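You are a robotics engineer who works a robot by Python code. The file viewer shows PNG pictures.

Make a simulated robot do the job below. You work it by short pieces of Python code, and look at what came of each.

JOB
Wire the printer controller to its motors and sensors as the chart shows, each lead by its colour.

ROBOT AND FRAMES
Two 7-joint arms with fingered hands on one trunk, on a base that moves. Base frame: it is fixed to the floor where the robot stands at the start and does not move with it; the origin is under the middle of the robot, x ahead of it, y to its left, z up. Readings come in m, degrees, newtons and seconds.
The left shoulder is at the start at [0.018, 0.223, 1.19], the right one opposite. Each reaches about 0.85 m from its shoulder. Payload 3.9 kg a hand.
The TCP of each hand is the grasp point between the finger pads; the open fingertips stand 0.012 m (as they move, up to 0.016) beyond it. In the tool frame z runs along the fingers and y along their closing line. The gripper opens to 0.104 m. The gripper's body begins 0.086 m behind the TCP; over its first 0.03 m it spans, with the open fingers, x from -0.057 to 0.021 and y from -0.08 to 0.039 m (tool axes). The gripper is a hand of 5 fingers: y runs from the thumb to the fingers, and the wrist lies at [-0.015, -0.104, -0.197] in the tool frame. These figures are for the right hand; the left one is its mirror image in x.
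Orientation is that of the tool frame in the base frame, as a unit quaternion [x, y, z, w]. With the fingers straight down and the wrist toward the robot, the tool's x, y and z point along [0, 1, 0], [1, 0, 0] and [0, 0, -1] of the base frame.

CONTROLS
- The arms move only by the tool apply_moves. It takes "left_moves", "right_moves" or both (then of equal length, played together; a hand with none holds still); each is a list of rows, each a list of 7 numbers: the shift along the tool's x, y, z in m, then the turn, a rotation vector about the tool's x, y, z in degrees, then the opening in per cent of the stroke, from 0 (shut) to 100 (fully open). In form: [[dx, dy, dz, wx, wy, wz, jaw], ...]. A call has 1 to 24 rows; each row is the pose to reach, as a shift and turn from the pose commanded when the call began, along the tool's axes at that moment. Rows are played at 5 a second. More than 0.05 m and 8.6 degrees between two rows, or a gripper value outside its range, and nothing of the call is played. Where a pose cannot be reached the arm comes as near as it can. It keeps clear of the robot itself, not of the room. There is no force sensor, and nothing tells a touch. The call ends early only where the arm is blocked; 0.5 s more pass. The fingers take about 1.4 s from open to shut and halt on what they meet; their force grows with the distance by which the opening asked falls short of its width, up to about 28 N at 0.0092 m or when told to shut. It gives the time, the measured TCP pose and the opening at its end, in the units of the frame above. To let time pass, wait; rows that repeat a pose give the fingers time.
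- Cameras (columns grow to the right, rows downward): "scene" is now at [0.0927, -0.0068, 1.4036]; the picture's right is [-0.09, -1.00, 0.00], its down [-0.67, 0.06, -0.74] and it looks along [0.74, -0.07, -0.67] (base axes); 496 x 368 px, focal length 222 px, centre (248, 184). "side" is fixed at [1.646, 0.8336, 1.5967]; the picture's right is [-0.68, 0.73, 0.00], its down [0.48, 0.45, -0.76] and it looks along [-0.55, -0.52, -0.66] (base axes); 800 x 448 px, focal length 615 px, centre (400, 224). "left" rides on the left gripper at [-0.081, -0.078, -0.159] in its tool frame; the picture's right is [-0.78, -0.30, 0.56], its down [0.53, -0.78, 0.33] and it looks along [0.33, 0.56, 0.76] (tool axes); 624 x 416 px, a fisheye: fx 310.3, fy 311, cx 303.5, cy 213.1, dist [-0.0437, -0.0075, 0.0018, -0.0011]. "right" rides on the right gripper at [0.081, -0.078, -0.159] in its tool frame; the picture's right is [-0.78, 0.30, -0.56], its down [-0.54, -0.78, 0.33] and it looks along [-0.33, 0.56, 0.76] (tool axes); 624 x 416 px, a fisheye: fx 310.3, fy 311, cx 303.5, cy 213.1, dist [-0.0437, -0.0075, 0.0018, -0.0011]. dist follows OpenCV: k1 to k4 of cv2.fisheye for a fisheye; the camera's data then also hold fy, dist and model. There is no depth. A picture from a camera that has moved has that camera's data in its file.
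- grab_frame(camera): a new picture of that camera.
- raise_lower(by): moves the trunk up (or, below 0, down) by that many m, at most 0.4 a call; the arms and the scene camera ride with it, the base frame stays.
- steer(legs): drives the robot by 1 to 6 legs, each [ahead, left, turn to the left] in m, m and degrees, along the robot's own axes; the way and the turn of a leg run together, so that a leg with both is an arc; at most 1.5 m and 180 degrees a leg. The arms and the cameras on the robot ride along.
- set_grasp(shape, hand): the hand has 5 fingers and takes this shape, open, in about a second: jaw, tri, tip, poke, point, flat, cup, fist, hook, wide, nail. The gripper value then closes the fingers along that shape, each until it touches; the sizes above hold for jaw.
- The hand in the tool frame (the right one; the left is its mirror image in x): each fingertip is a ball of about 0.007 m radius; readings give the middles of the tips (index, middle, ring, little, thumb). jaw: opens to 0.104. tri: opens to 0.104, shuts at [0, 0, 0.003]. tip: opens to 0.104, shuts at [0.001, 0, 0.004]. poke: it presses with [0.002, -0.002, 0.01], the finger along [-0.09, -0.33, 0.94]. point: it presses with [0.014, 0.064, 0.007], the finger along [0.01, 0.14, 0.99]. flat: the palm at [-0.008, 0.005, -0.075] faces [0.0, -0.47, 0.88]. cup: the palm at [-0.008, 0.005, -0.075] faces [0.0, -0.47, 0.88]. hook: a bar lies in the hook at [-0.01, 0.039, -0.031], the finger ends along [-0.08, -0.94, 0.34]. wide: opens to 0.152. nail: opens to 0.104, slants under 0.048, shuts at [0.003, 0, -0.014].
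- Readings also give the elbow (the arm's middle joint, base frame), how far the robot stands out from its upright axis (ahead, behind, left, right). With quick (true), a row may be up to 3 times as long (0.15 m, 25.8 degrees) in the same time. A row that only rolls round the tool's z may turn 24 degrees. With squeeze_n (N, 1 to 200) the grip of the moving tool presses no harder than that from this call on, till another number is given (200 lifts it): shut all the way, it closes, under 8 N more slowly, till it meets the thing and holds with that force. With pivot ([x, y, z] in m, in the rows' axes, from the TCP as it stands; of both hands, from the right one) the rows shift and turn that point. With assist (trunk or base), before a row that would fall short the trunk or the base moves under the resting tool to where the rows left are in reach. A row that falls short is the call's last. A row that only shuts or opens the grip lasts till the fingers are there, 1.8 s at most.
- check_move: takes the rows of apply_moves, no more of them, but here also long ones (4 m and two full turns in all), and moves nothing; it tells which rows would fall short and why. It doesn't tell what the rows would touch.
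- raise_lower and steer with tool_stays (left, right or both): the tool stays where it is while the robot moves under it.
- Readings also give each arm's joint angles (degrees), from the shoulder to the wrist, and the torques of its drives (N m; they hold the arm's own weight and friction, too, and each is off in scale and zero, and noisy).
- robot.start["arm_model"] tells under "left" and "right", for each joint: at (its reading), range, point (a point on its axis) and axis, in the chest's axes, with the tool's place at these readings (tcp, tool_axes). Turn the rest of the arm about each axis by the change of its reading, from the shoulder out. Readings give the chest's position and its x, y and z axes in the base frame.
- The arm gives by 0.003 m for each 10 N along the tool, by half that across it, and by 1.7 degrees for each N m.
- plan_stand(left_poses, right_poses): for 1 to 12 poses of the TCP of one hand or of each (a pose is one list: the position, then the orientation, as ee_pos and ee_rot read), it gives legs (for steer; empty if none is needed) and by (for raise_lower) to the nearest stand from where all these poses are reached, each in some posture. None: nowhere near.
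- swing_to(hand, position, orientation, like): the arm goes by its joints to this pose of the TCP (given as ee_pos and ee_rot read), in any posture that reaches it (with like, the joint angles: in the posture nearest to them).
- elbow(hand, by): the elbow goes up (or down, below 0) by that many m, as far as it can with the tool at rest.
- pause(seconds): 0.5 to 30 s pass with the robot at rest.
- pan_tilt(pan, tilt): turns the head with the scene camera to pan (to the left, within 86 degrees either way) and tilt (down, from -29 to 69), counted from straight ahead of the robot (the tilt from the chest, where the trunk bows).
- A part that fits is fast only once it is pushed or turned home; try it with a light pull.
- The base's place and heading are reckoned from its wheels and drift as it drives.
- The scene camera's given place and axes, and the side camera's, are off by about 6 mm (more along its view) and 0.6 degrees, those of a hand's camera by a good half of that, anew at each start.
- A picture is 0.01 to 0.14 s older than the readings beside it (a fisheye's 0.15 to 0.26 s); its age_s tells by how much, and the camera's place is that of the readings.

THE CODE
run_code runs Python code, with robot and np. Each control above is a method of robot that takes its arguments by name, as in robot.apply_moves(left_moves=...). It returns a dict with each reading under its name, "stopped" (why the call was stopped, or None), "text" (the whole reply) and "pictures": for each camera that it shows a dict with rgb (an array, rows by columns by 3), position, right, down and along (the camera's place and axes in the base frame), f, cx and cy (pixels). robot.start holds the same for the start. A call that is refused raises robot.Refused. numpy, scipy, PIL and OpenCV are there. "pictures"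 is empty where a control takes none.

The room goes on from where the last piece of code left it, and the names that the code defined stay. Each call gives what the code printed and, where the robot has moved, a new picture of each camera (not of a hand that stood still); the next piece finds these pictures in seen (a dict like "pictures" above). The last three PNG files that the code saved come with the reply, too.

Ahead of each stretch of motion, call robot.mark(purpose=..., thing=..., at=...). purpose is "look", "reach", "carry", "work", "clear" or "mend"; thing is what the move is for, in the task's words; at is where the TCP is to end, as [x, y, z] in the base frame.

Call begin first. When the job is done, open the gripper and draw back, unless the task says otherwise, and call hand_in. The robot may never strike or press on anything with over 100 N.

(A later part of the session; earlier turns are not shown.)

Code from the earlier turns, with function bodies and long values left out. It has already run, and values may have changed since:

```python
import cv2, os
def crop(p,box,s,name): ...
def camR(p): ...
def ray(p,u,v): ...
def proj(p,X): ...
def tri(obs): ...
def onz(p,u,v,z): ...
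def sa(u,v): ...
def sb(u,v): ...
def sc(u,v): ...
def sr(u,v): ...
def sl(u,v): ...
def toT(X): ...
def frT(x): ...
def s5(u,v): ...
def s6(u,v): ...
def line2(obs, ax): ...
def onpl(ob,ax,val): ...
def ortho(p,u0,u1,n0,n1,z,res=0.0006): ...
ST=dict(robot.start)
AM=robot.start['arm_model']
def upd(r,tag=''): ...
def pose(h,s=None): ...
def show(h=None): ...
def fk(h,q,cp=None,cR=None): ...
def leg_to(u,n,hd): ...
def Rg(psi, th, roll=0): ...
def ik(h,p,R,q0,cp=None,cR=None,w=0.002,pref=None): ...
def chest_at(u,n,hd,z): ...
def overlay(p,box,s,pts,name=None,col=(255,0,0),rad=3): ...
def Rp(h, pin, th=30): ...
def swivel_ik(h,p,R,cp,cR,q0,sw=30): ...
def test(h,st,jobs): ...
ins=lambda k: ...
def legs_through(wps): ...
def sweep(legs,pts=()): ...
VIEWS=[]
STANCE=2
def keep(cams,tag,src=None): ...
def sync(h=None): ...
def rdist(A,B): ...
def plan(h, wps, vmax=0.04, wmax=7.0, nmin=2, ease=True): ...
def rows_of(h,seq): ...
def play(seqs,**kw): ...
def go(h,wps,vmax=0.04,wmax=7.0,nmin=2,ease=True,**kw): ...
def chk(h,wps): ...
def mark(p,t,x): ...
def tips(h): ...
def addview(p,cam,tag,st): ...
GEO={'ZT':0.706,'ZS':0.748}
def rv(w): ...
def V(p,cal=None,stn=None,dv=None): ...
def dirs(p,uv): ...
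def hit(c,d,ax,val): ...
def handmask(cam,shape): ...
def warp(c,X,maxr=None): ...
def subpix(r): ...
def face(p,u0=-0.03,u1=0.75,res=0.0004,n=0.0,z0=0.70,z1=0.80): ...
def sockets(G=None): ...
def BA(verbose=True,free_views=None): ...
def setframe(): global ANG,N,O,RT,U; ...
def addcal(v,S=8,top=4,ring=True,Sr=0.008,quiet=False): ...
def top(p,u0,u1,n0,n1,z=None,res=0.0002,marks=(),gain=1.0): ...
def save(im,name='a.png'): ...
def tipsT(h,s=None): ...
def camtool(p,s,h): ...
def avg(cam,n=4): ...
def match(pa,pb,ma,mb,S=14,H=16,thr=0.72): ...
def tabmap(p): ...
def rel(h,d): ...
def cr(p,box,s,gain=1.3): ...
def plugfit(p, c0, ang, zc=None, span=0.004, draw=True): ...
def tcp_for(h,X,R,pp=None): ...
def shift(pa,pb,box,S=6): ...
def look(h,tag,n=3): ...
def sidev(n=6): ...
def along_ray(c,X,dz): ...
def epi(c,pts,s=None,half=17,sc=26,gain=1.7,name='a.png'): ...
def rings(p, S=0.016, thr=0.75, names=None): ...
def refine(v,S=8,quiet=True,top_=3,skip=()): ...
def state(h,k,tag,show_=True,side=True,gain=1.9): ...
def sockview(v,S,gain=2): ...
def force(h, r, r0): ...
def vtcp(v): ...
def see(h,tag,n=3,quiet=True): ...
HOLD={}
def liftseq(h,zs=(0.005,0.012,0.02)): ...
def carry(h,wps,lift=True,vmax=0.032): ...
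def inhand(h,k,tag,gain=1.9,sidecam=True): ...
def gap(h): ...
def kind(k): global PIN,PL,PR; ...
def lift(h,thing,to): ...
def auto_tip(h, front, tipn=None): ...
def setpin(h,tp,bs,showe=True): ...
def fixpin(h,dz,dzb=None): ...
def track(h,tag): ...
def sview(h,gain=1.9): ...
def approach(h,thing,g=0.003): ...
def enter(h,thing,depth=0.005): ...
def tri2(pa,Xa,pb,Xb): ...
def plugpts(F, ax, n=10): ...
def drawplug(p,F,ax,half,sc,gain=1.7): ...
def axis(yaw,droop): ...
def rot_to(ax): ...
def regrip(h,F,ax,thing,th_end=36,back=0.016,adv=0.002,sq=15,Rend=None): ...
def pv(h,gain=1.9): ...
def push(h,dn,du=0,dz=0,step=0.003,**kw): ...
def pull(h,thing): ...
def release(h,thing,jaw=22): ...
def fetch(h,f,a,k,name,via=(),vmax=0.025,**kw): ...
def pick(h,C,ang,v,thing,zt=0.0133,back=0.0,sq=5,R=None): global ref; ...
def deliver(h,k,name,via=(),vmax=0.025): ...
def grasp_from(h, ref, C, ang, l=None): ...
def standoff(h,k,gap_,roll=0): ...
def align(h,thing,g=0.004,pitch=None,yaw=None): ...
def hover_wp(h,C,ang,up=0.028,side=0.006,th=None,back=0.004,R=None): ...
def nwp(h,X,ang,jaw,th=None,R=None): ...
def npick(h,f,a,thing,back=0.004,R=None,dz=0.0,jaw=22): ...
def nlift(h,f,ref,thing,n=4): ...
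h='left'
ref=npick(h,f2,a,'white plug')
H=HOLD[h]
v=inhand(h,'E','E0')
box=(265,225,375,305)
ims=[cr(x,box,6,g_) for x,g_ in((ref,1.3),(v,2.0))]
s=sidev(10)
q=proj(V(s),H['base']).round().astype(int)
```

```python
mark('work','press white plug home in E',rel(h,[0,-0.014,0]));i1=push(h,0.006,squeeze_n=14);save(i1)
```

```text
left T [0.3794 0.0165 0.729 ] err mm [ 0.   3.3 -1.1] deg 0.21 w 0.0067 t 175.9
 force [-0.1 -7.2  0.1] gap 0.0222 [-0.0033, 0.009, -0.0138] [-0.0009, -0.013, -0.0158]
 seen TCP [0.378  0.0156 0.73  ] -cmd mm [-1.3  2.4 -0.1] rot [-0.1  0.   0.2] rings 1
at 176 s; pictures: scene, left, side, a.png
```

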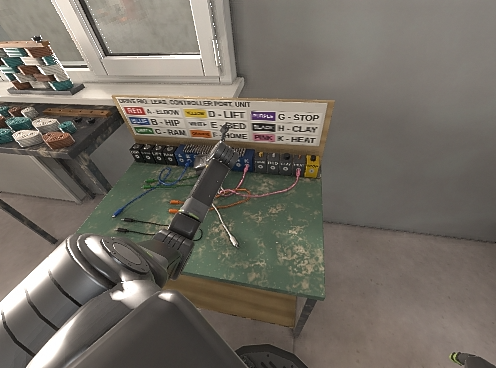

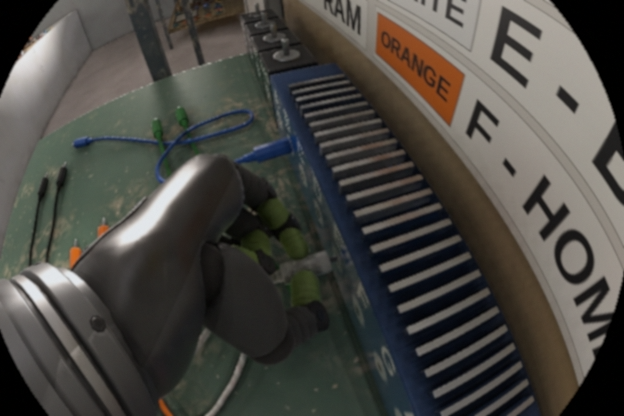

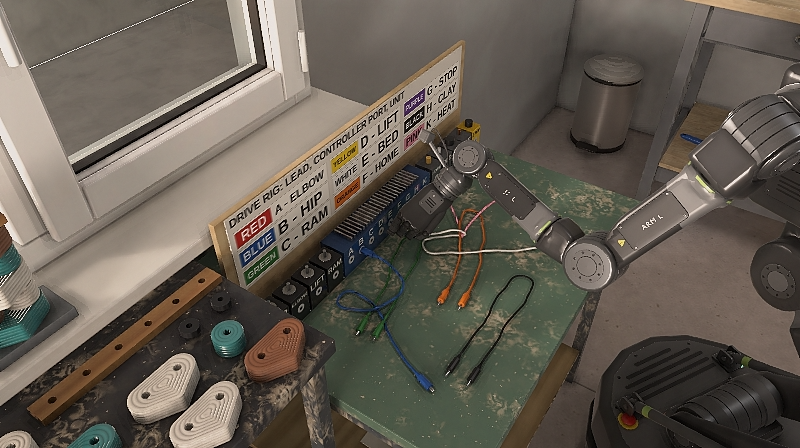

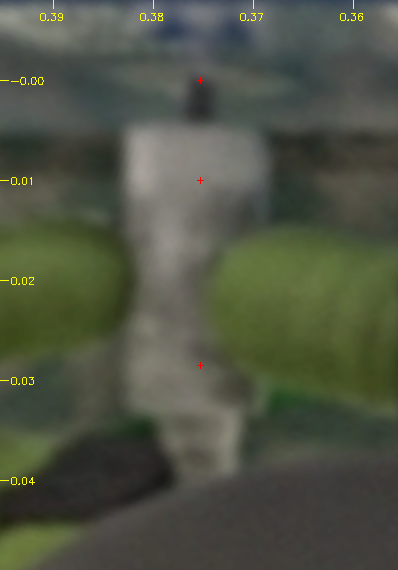

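```python
i1=push(h,0.0105,squeeze_n=22);save(i1)
```

```text
left T [0.3787 0.0078 0.7301] err mm [-0.7  5.1 -0. ] deg 0.14 w 0.0062 t 177.3
 force [ -0.7 -14.3   0.5] gap 0.0213 [-0.0033, 0.009, -0.0138] [0.0, -0.012, -0.0153]
 seen TCP [0.378  0.0083 0.7295] -cmd mm [-1.4  5.6 -0.6] rot [ 0.  -0.1  0.3] rings 0
at 177 s; pictures: scene, left, side, a.png
```

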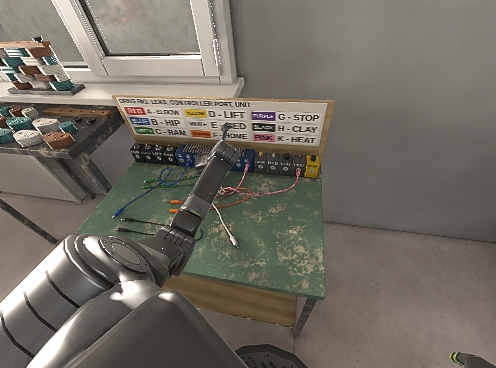

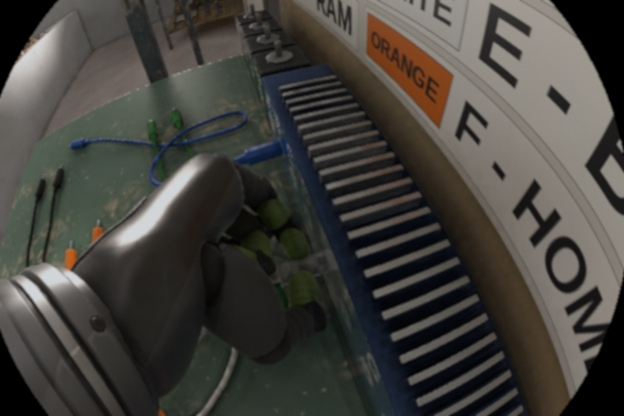

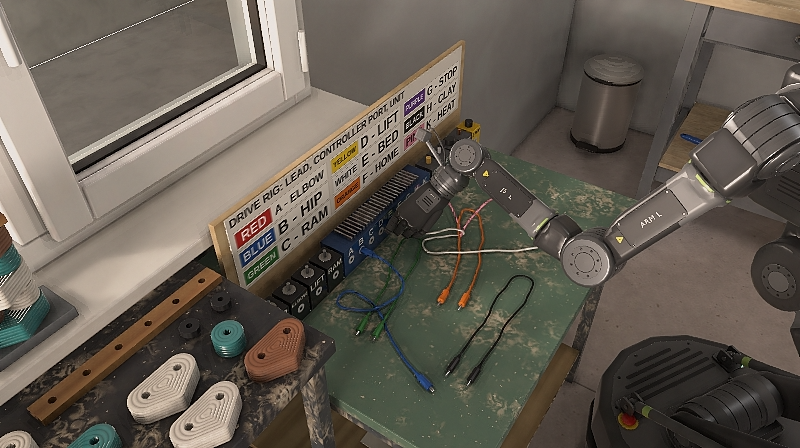

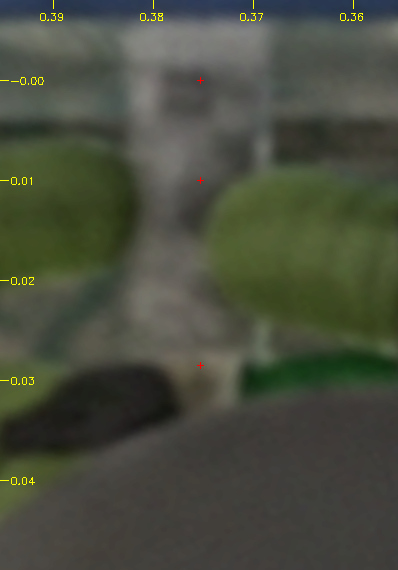

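```python
i1=push(h,0.002);i2=pull(h,'white plug in E');save(np.hstack([i1,i2]))
```

```text
left T [0.3786 0.0073 0.73  ] err mm [-0.8  6.6 -0.1] deg 0.14 w 0.0063 t 178.0
 force [  0.9 -19.9  -0.3] gap 0.0213 [-0.0033, 0.009, -0.0138] [0.0, -0.012, -0.0153]
 seen TCP [0.3779 0.0083 0.7297] -cmd mm [-1.4  7.5 -0.5] rot [ 0.  -0.1  0.2] rings 0
 left T [0.3777 0.0107 0.7294] err mm [-1.4 -2.5 -0.8] deg 0.25 w 0.0045 t 179.1
 pull force [-0.9  7.2  0.2] gap 0.0216
 seen TCP [0.3773 0.0095 0.7298] -cmd mm [-1.7 -3.7 -0.5] rot [-0.2 -0.   0.1] rings 0
at 179 s; pictures: scene, side, a.png
```

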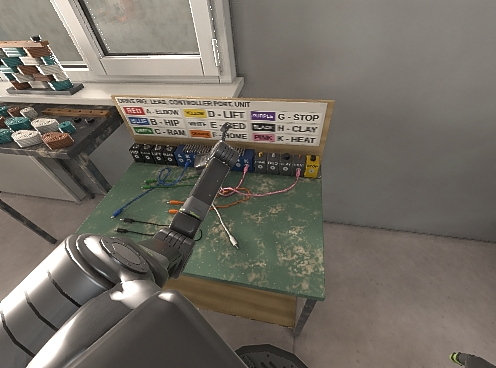

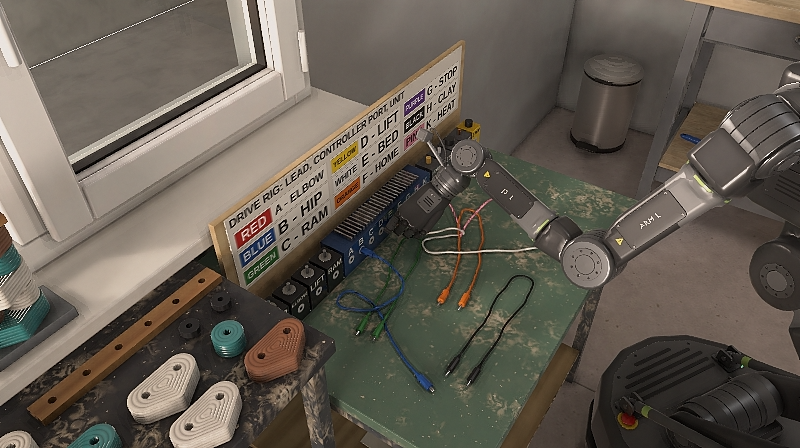

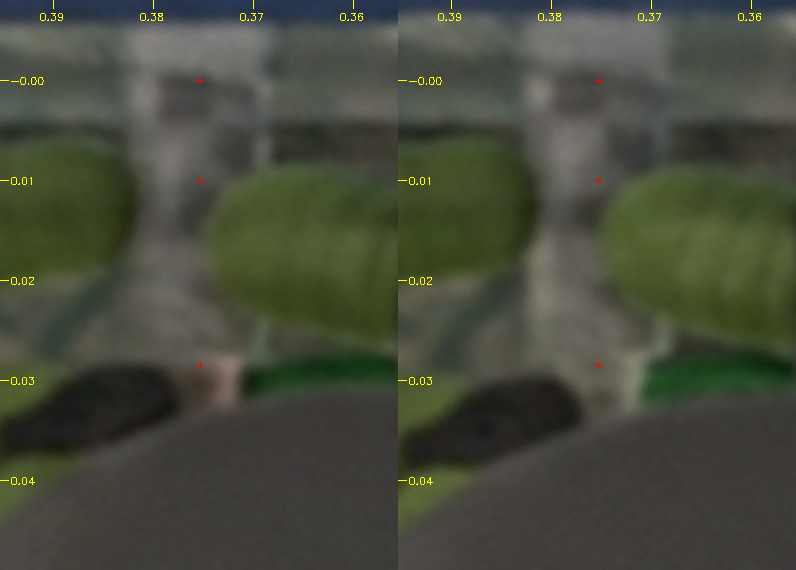

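```python
def scv(n=6):
    p,_=avg('scene',n);p.update(cam='scene',stance=STANCE,id=-6);return p
sc=scv();s=sidev()
save(np.hstack([top(sc,0.0,0.5,-0.02,0.43,res=0.0008,gain=1.2),top(s,0.0,0.5,-0.02,0.43,res=0.0008,gain=1.3)]),'a.png')
save(top(sc,0.12,0.32,0.22,0.40,res=0.0003,gain=1.2),'b.png')
```

```text
at 179 s; pictures: a.png, b.png
```

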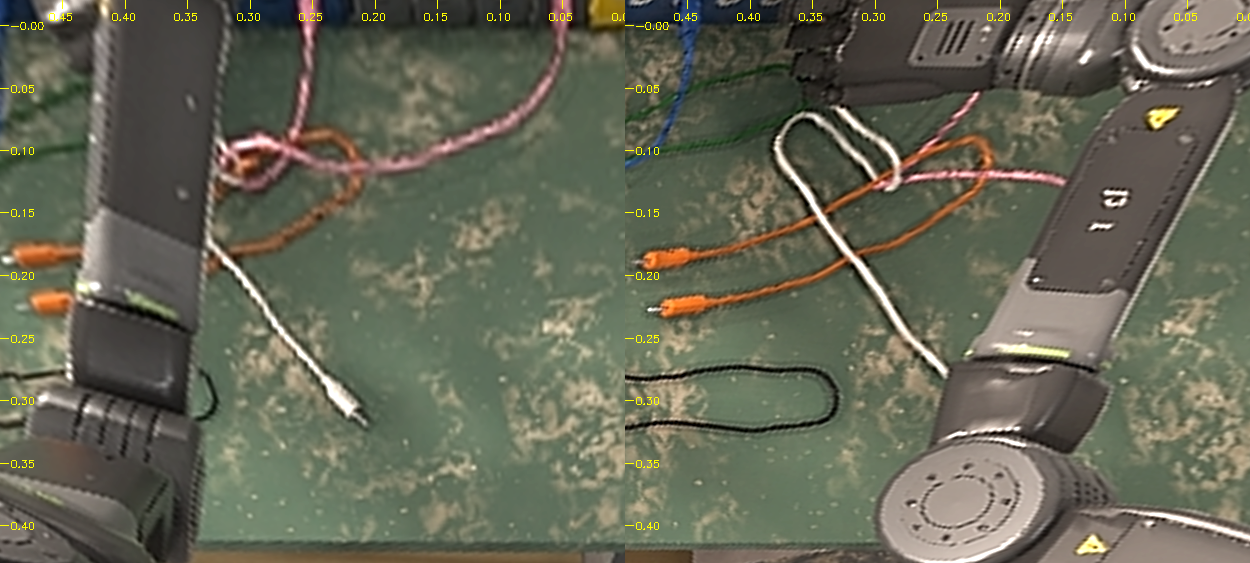

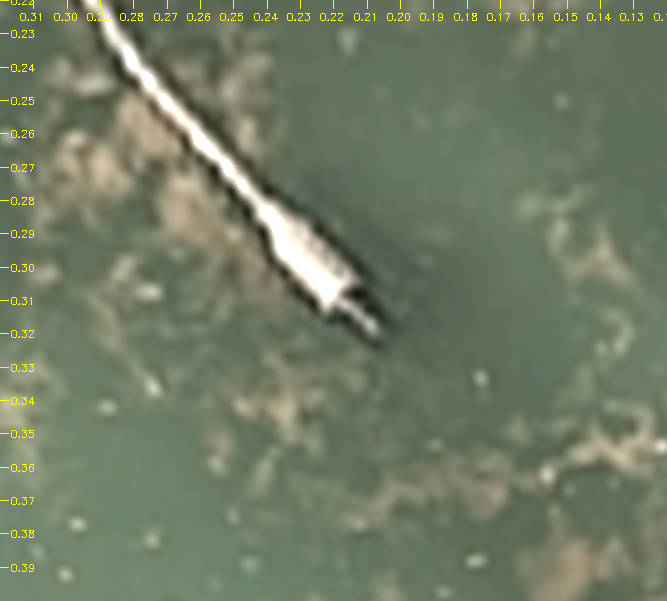

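```python
w0=release(h,'white plug in E',jaw=20)
C=np.array([0.228,0.302,GEO['ZT']+0.006]);hw=hover_wp(h,C,134);mark('reach','second white plug',hw[0])
wps=[w0,nwp(h,[0.355,0.10,0.80],250,22),nwp(h,[0.26,0.26,0.785],160,22),hw]
r=go(h,wps,vmax=0.04,wmax=7.5);a=see(h,'hoverW2');f2=plugfit(a,C[:2],134,span=0.008);save(f2[2],'b.png');show(h)
```

```text
left T [0.3779 0.0119 0.7308] err mm [-1.2  0.2  0.6] deg 0.15 w 0.009 t 179.9
 left T [0.2315 0.3063 0.721 ] err mm [-1.  -0.1  1. ] deg 0.12 w 0.0227 t 185.1
 seen TCP [0.2312 0.3077 0.7209] -cmd mm [-1.4  1.3  0.9] rot [ 0.1  0.1 -0.1] rings 6
 plug [0.2208 0.3025 0.7048] pin 131.7 score 0.66
left T [0.2315 0.3063 0.721 ] w 0.0227 q [-35.8, 51.8, 25.6, 111.9, 98.5, -53.8, -19.6] elb [0.5337 0.5545 0.939 ]
base [0.0792 0.7335] -120.5 chest [0.0781 0.7316 1.1001] stop None t 185.1
at 185 s; pictures: scene, left, side, b.png
```

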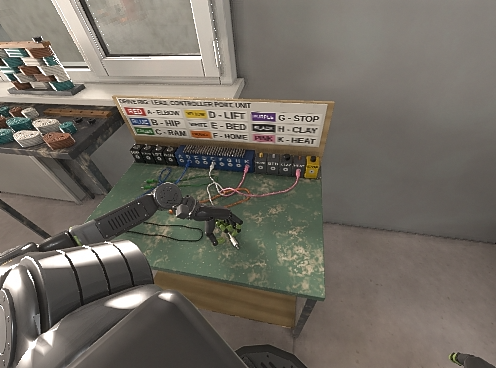

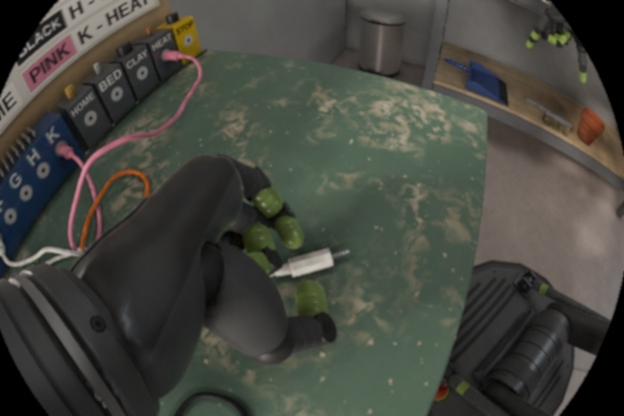

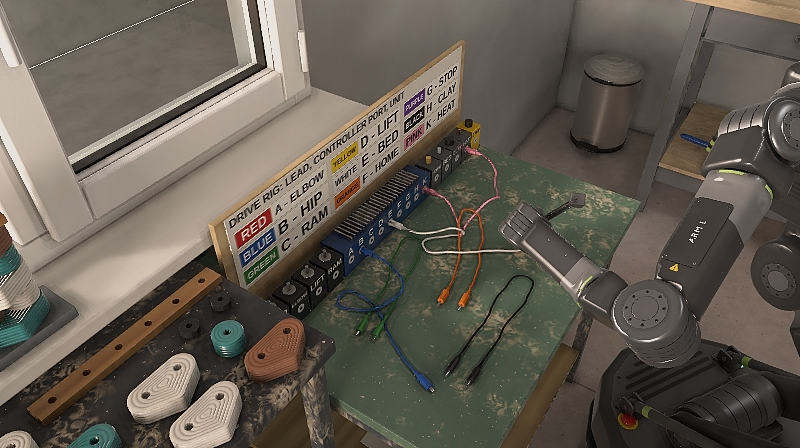

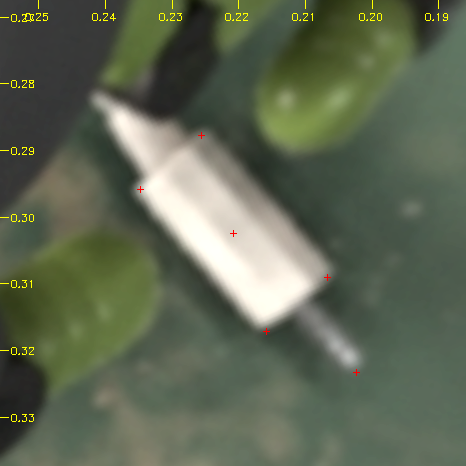

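```python
ref=npick(h,f2,a,'second white plug')
if 0.02<gap(h)<0.03:
    l=nlift(h,f2,ref,'second white plug');save(HOLD[h]['im'],'b.png')
    save(np.vstack([cr(x,box,6,1.3) for x in(ref,l)]),'a.png')
else: save(np.clip(ref['rgb']*1.3,0,255).astype(np.uint8),'a.png')
```

```text
left T [0.2199 0.3013 0.695 ] err mm [-1.1 -1.   3.3] deg 0.29 w 0.0229 t 186.1
 table force [ 0.2 -0.5 -5. ]
 left T [0.2202 0.3011 0.6954] err mm [-0.8 -1.1  3.7] deg 0.29 w 0.0096 t 187.1
 gap 0.0265
 seen TCP [0.2195 0.3028 0.6944] -cmd mm [-1.5  0.6  2.7] rot [-0.1 -0.2 -0.1] rings 5
 left T [0.2213 0.3029 0.7243] err mm [0.3 0.7 0.6] deg 0.4 w 0.0083 t 188.4
 seen TCP [0.2208 0.3043 0.7236] -cmd mm [-0.2  2.1 -0.1] rot [ 0.1 -0.3 -0.1] rings 6
 gap 0.0243
 plug [0.2227 0.3039 0.7343] pin 132.3 score 0.56
 in tool [-0.0043 -0.0012 -0.0099] [-0.8493  0.0122  0.5278]
at 188 s; pictures: scene, left, side, b.png, a.png
```

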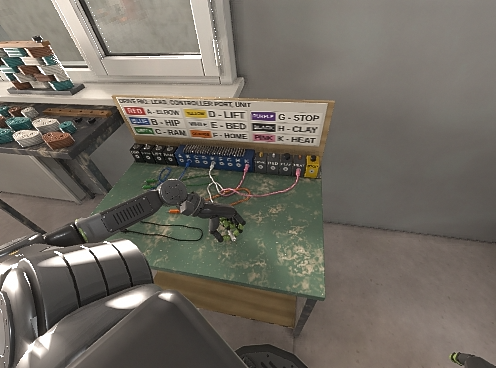

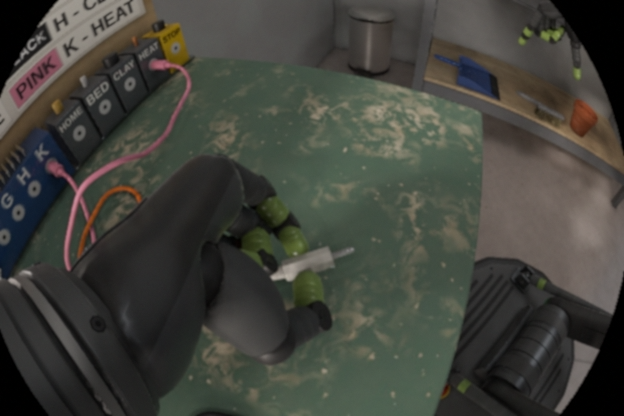

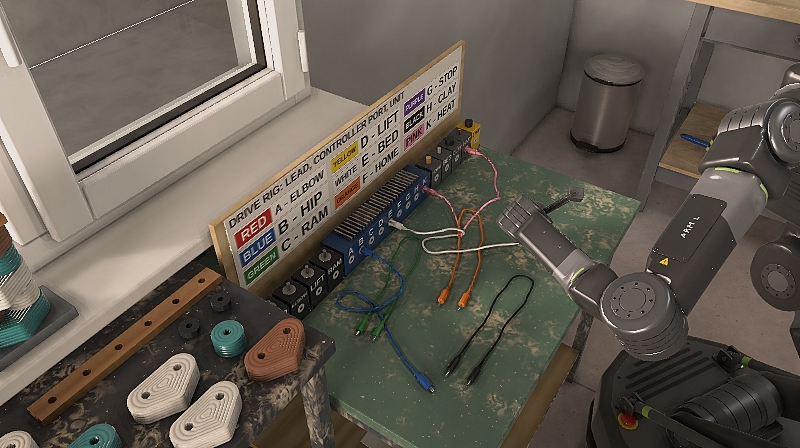

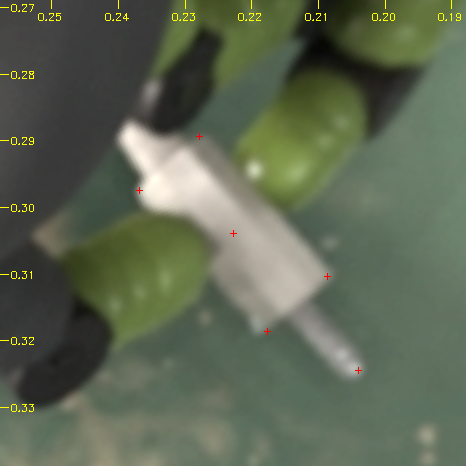

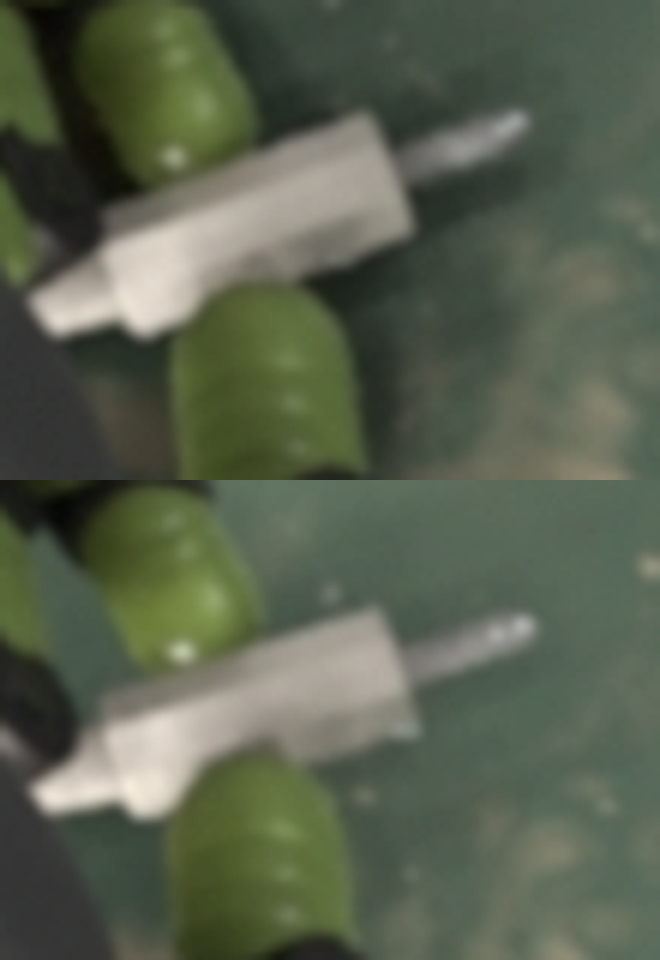

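```python
H=HOLD[h];so=standoff(h,'BED',0.011,roll=0)
via=[nwp(h,[0.195,0.28,0.775],170,0),nwp(h,[0.15,0.17,0.795],235,0),nwp(h,[0.141,0.062,0.768],268,0)]
chk(h,via+[so]);mark('carry','white plug to BED',so[0]);r=carry(h,via+[so],lift=False,vmax=0.028);print(gap(h));show(h);v=inhand(h,'BED','BED0')
save(np.vstack([cr(x,box,6,g_) for x,g_ in((l,1.3),(v,1.9))]),'b.png')
```

```text
every row is in reach
 left T [0.1426 0.0358 0.7277] err mm [-1.  -1.  -0.8] deg 0.29 w 0.0078 t 194.2
0.0238
left T [0.1426 0.0358 0.7277] w 0.0078 q [36.2, 6.8, -2.4, 76.6, -40.6, -97.5, 120.8] elb [0.1894 0.4106 0.8214]
base [0.0792 0.7335] -120.5 chest [0.0765 0.7298 1.0976] stop None t 194.2
 seen TCP [0.1424 0.0364 0.7277] -cmd mm [-1.1 -0.4 -0.8] rot [-0.  -0.3 -0.1] rings 5
 socket [0.1409 0.     0.7388] assumed plug z 0.7375 w 0.0078 [-0.0029, 0.0099, -0.015] [-0.0019, -0.0139, -0.0152]
at 196 s; pictures: scene, left, side, a.png, b.png
```

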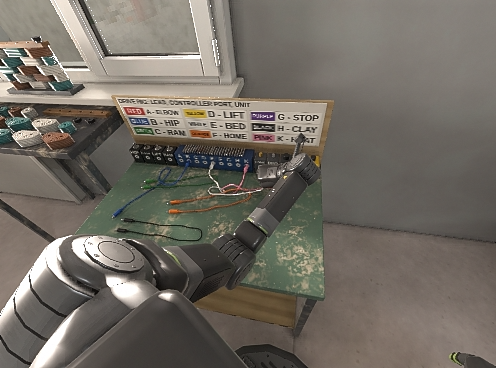

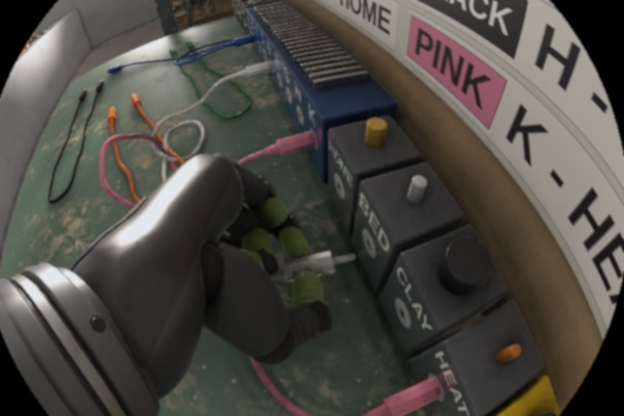

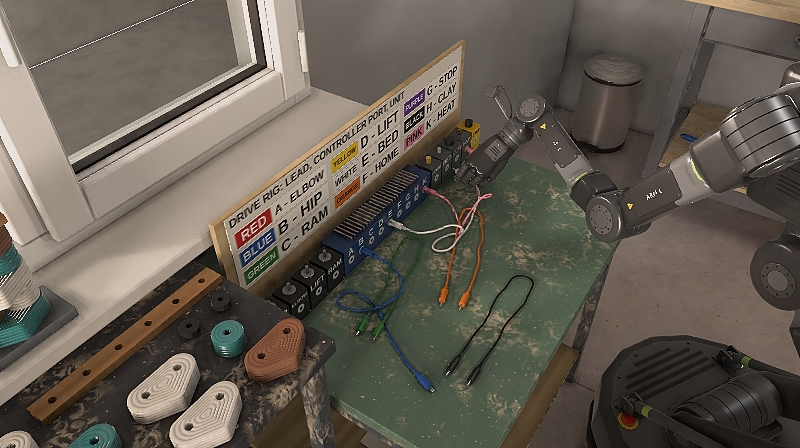

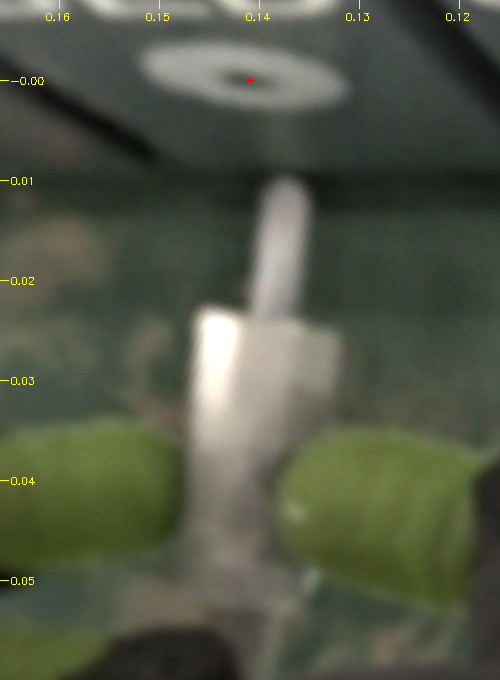

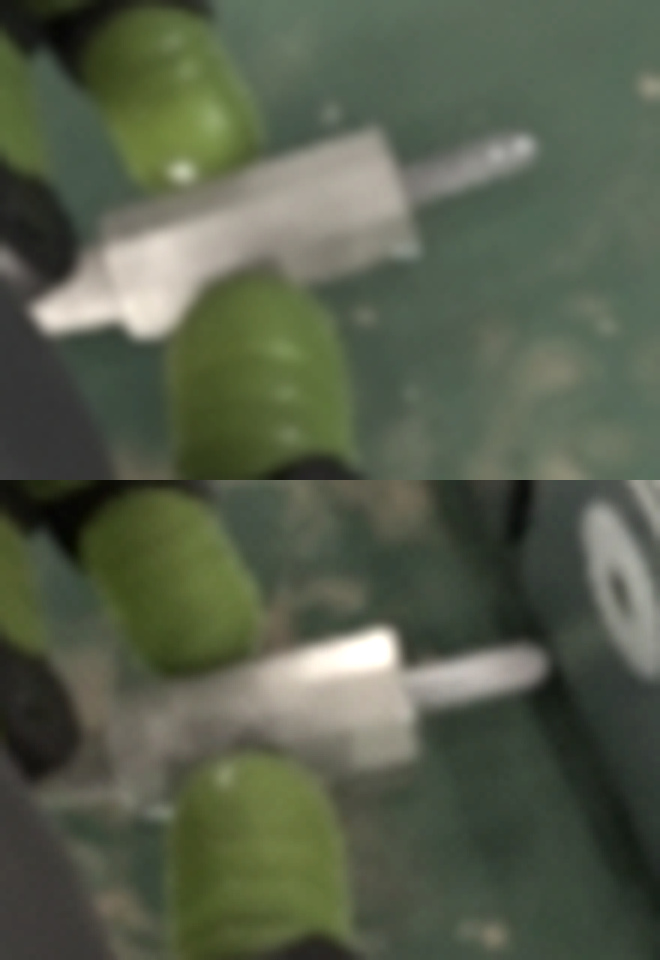

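```python
setpin(h,(287,175),(272,318));s=sidev(10);q=proj(V(s),H['base']).round().astype(int);save(cr(s,(q[0]-25,q[1]-20,q[0]+35,q[1]+25),14,2.0),'b.png')
```

```text
at 204 s; pictures: a.png, b.png
```

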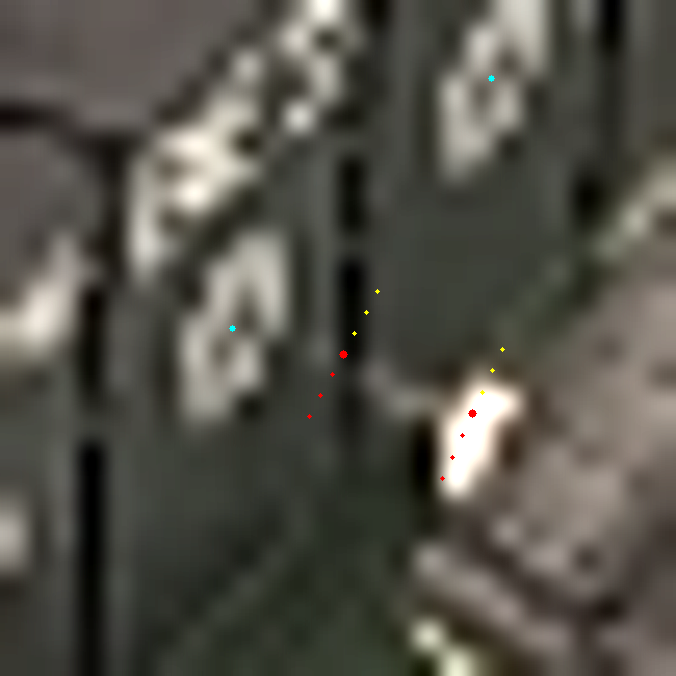

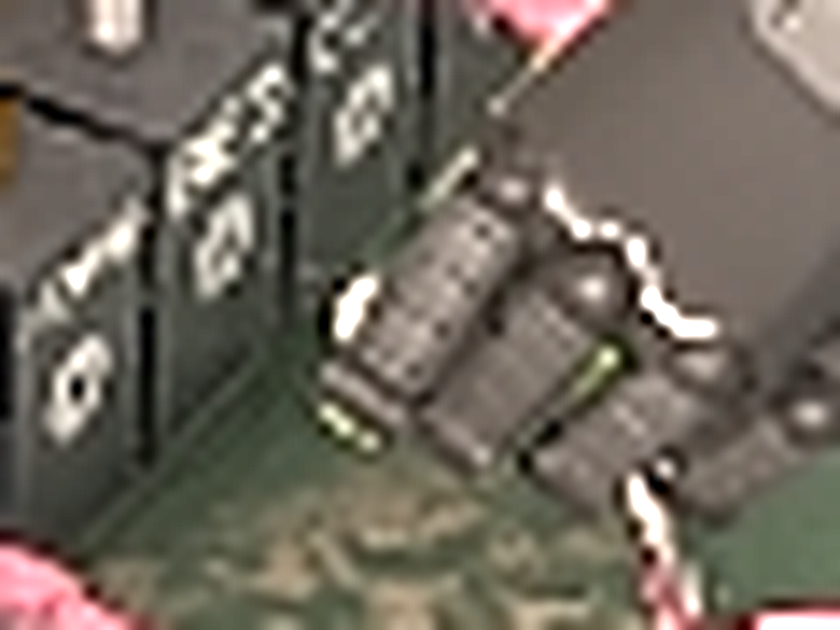

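```python
fixpin(h,-0.4,-0.7);align(h,'white plug to BED',g=0.004,yaw=-6.0,pitch=1.0)
```

```text
tip-socket [-3.5  9.4 -1.7]
 yaw,pitch -6.5 1.2
 left T [0.1431 0.0313 0.7307] err mm [-1.1 -0.7  0. ] deg 0.25 w 0.0078 t 205.4
 seen TCP [0.1431 0.0326 0.731 ] -cmd mm [-1.1  0.6  0.3] rot [ 0.1  0.1 -0.2] rings 4
 tip-socket [0.  5.  1.1]
at 208 s; pictures: scene, left, side, a.png
```

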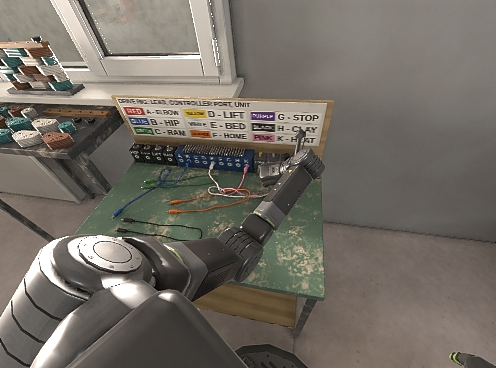

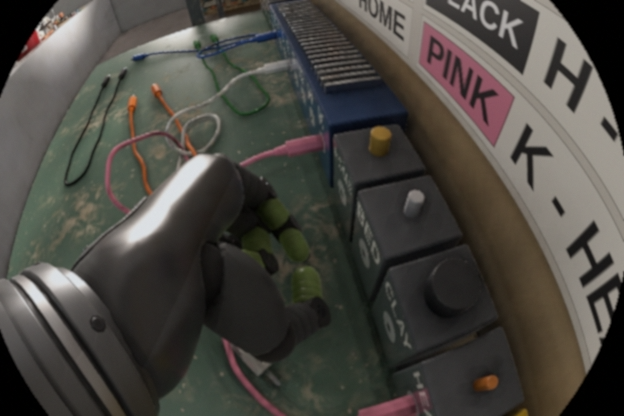

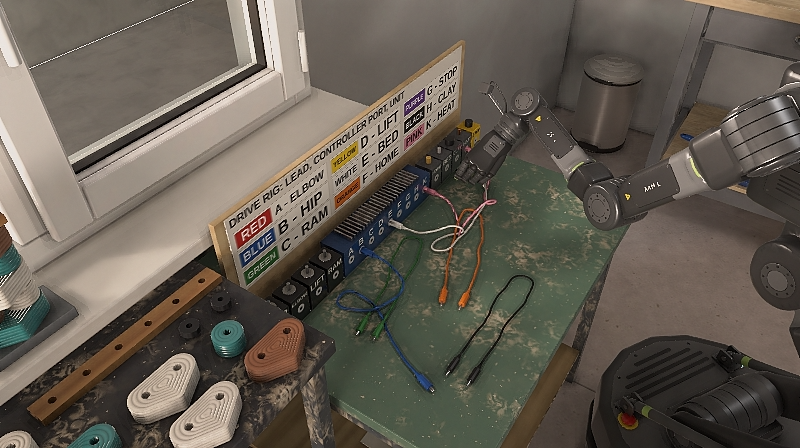

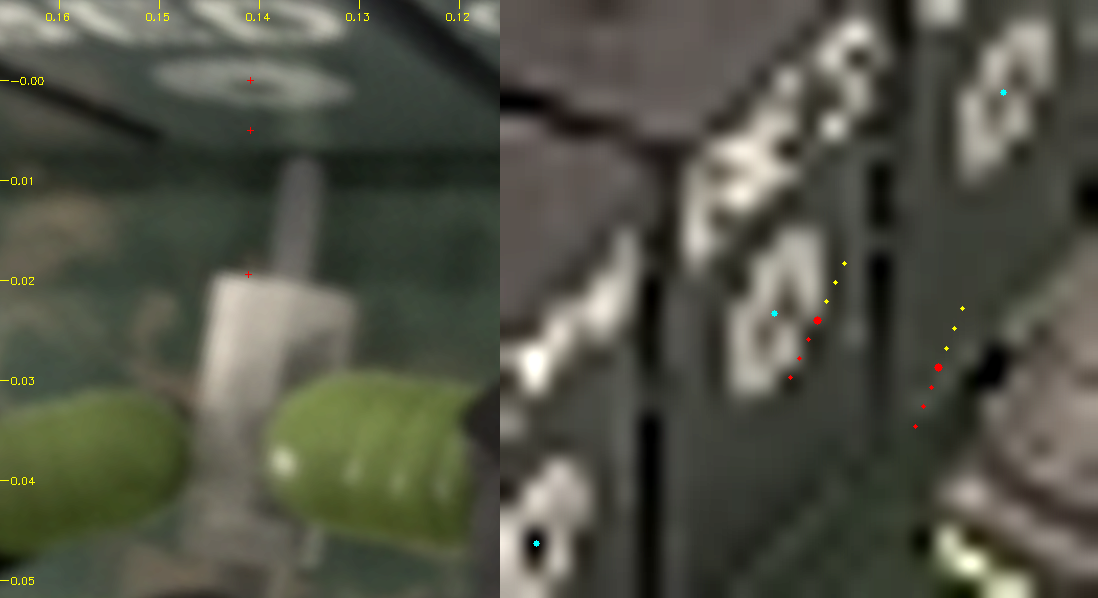

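```python
print([(x['id'],x['tag']) for x in VIEWS[-45:]])
for x in VIEWS[-45:]:
    if x['tag'] in('ref','lift','BED0','E0') or 'HEAT' in x['tag'] or 'ref' in x['tag'] or 'lift' in x['tag']:
        s_=x['st'];p_,R_=vtcp(x);T_=np.array([p_+R_@np.array(t) for t in s_['left_fingertips']])
        print(x['id'],x['tag'],s_['time_s'],s_['left_gripper_width'],'tips z-ZT',((T_[:,2]-GEO['ZT'])*1000).round(1),s_['left_fingertips'])
```

```text
[(46, 'level'), (47, 'push'), (48, 'push'), (49, 'push'), (50, 'push'), (51, 'pull'), (52, 'hover'), (53, 'shut'), (54, 'lift'), (55, 'HEATstand'), (56, 'hover'), (57, 'shut'), (58, 'shut2'), (59, 'lift'), (60, 'HEATstand'), (61, 'now'), (62, 'nhover'), (63, 'ndown'), (64, 'nshut'), (65, 'nlift'), (66, 'HEATstand'), (67, 'HEATstand2'), (68, 'near'), (69, 'in'), (70, 'firm'), (71, 'push'), (72, 'push'), (73, 'push'), (74, 'push'), (75, 'pull'), (76, 'hover'), (77, 'ref'), (78, 'lift'), (79, 'E0'), (80, 'near'), (81, 'in'), (82, 'push'), (83, 'push'), (84, 'push'), (85, 'pull'), (86, 'hoverW2'), (87, 'ref'), (88, 'lift'), (89, 'BED0'), (90, 'near')]
54 lift 115.0 0.0103 tips z-ZT [37.7 78.9 73.2 69.5 37.3] [[-0.0021, 0.0113, 0.0038], [0.008, -0.0022, -0.0583], [0.0249, -0.0048, -0.065], [0.0369, -0.0056, -0.0703], [-0.0002, -0.0123, 0.0028]]
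55 HEATstand 117.5 0.009 tips z-ZT [46.2 87.4 81.7 78.  46.6] [[-0.0017, 0.0079, 0.0036], [0.008, -0.0022, -0.0583], [0.0249, -0.0048, -0.065], [0.0369, -0.0056, -0.0703], [-0.0008, -0.0089, 0.0022]]
59 lift 124.4 0.0042 tips z-ZT [35.  73.8 69.4 66.  36.1] [[-0.0011, 0.0103, 0.005], [0.0094, -0.0036, -0.0542], [0.0257, -0.005, -0.062], [0.0365, -0.0065, -0.0666], [-0.0009, -0.0116, 0.0035]]
60 HEATstand 126.8 0.0055 tips z-ZT [44.  82.7 77.8 74.7 45.5] [[-0.0011, 0.0103, 0.005], [0.0079, -0.0029, -0.0531], [0.025, -0.006, -0.061], [0.0365, -0.0065, -0.0666], [-0.0015, -0.012, 0.0033]]
65 nlift 136.3 0.0086 tips z-ZT [37.9 67.6 66.  66.4 39.2] [[-0.0041, 0.0112, -0.0136], [0.0093, -0.0027, -0.0544], [0.0249, -0.0074, -0.0609], [0.0359, -0.0068, -0.0672], [-0.0031, -0.0142, -0.0156]]
66 HEATstand 138.5 0.0086 tips z-ZT [42.8 72.1 70.5 70.9 43.5] [[-0.0042, 0.0112, -0.0141], [0.0093, -0.0027, -0.0544], [0.0249, -0.0074, -0.0609], [0.0359, -0.0068, -0.0672], [-0.0031, -0.0142, -0.0156]]
67 HEATstand2 138.5 0.0086 tips z-ZT [42.7 72.  70.4 70.9 43.4] [[-0.0042, 0.0112, -0.0141], [0.0093, -0.0027, -0.0544], [0.0249, -0.0074, -0.0609], [0.0359, -0.0068, -0.0672], [-0.0031, -0.0142, -0.0156]]
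77 ref 161.7 0.008 tips z-ZT [10.6 39.2 37.4 35.1 10.3] [[-0.0036, 0.0094, -0.0141], [0.0084, -0.0036, -0.0552], [0.0231, -0.0071, -0.0621], [0.0359, -0.009, -0.0673], [-0.0023, -0.013, -0.0148]]
78 lift 163.6 0.0075 tips z-ZT [38.5 68.2 64.8 64.2 38.6] [[-0.004, 0.0108, -0.0136], [0.0078, -0.004, -0.0561], [0.0255, -0.0059, -0.0631], [0.036, -0.0073, -0.069], [-0.0023, -0.013, -0.0148]]
79 E0 169.2 0.0074 tips z-ZT [44.1 74.  70.7 70.2 44.2] [[-0.004, 0.0108, -0.0136], [0.0078, -0.004, -0.0561], [0.0255, -0.0059, -0.0631], [0.036, -0.0073, -0.069], [-0.0023, -0.013, -0.0148]]
87 ref 187.1 0.0096 tips z-ZT [ 8.  30.7 30.1 28.9  9.4] [[-0.0029, 0.0117, -0.0128], [0.0084, -0.0038, -0.0466], [0.025, -0.0068, -0.0561], [0.0366, -0.0075, -0.0619], [-0.0039, -0.0148, -0.0138]]
88 lift 188.4 0.0083 tips z-ZT [38.4 65.6 63.9 62.9 38.9] [[-0.0035, 0.0108, -0.0139], [0.0095, -0.0033, -0.0539], [0.0247, -0.006, -0.0613], [0.0363, -0.0069, -0.0674], [-0.0032, -0.0135, -0.0145]]
89 BED0 194.2 0.0078 tips z-ZT [43.2 69.5 67.7 65.7 42.7] [[-0.0029, 0.0099, -0.015], [0.0095, -0.0033, -0.0539], [0.0247, -0.006, -0.0613], [0.0369, -0.0065, -0.0665], [-0.0019, -0.0139, -0.0152]]
at 208 s; pictures: none, as the robot has not moved
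```

```python
rows=[]
for ids in((63,64,65,67),(76,77,78,79),(86,87,88,89)):
    rows.append(np.hstack([cr(VIEWS[i],(255,205,375,325),3,1.5) for i in ids]))
    for i in ids:
        x=VIEWS[i];s_=x['st'];p_,R_=vtcp(x);T_=np.array([p_+R_@np.array(t) for t in s_['left_fingertips']])
        print(i,x['tag'],s_['time_s'],s_['left_gripper_width'],'tcp z-ZT',round((p_[2]-GEO['ZT'])*1000,1),'cmd',round((x.get('cmd',p_)[2]-GEO['ZT'])*1000,1),'tips',((T_[[0,4],2]-GEO['ZT'])*1000).round(1),'gap',round(np.linalg.norm(T_[0]-T_[4])*1000,1),'lean',round(np.degrees(np.arccos(-R_[2,2])),1))
save(np.vstack(rows))
vv=see(h,'after',2);save(np.clip(vv['rgb']*1.5,0,255).astype(np.uint8),'b.png');print(ST['left_fingertips'])
```

```text
63 ndown 134.0 0.0238 tcp z-ZT -4.5 cmd -7.2 tips [9.2 9.6] gap 37.8 lean 28.3
64 nshut 134.9 0.0113 tcp z-ZT -4.9 cmd -7.2 tips [ 8.8 10.3] gap 26.0 lean 28.2
65 nlift 136.3 0.0086 tcp z-ZT 24.0 cmd 24.8 tips [37.9 39.2] gap 25.5 lean 28.0
67 HEATstand2 138.5 0.0086 tcp z-ZT 28.2 cmd 29.2 tips [42.7 43.4] gap 25.5 lean 27.8
76 hover 158.7 0.023 tcp z-ZT 21.8 cmd 21.1 tips [34.8 35.7] gap 38.7 lean 32.1
77 ref 161.7 0.008 tcp z-ZT -3.4 cmd -7.0 tips [10.6 10.3] gap 22.4 lean 31.5
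78 lift 163.6 0.0075 tcp z-ZT 24.8 cmd 25.0 tips [38.5 38.6] gap 23.9 lean 32.1
79 E0 169.2 0.0074 tcp z-ZT 30.4 cmd 30.5 tips [44.1 44.2] gap 23.9 lean 31.7
86 hoverW2 185.1 0.0227 tcp z-ZT 22.1 cmd 21.1 tips [35.6 36.1] gap 39.0 lean 32.2
87 ref 187.1 0.0096 tcp z-ZT -4.4 cmd -7.1 tips [8.  9.4] gap 26.5 lean 31.8
88 lift 188.4 0.0083 tcp z-ZT 24.8 cmd 24.9 tips [38.4 38.9] gap 24.3 lean 31.9
89 BED0 194.2 0.0078 tcp z-ZT 28.9 cmd 29.7 tips [43.2 42.7] gap 23.8 lean 32.0
 seen TCP [0.1431 0.0325 0.7308] -cmd mm [-1.2  0.5  0.1] rot [ 0.1  0.1 -0.2] rings 4
[[-0.0029, 0.0099, -0.015], [0.0095, -0.0033, -0.0539], [0.0247, -0.006, -0.0613], [0.0369, -0.0065, -0.0665], [-0.0032, -0.0128, -0.0148]]
at 208 s; pictures: a.png, b.png
```

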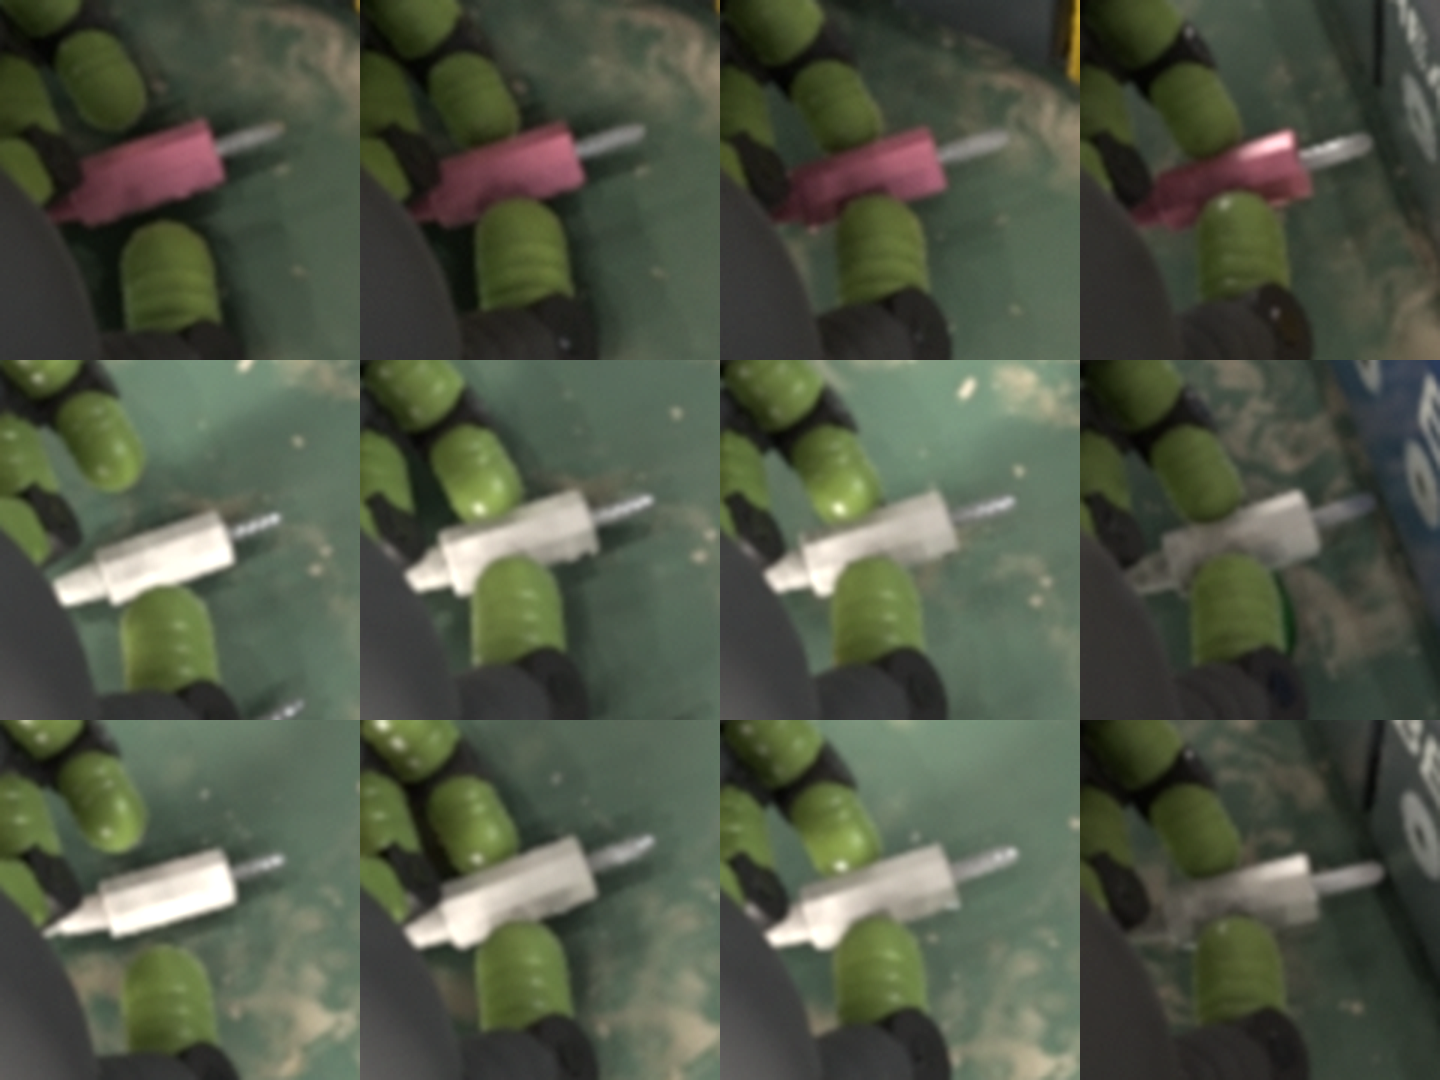

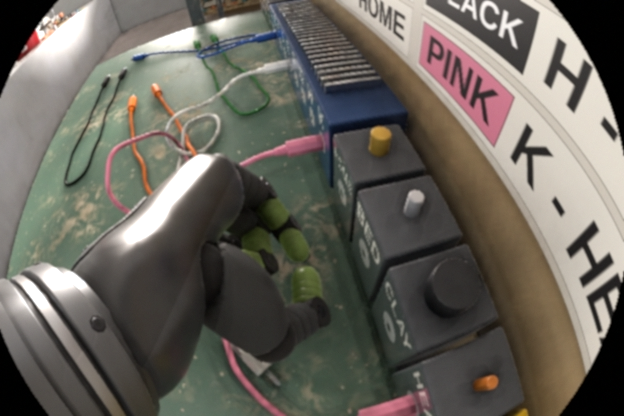

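```python
s=sidev(4);sc=scv(4)
save(np.hstack([top(vv,0.02,0.2,-0.01,0.17,res=0.0003,gain=1.7),top(s,0.02,0.2,-0.01,0.17,res=0.0003,gain=1.5)]),'a.png');save(cr(s,(420,130,560,260),6,1.4),'b.png');print(AM['left']['range'])
```

```text
[[-66.0, 170.0], [-23.0, 147.0], [-147.0, 147.0], [2.0, 144.0], [-164.0, 164.0], [-115.0, 115.0], [-172.0, 172.0]]
at 208 s; pictures: a.png, b.png
```

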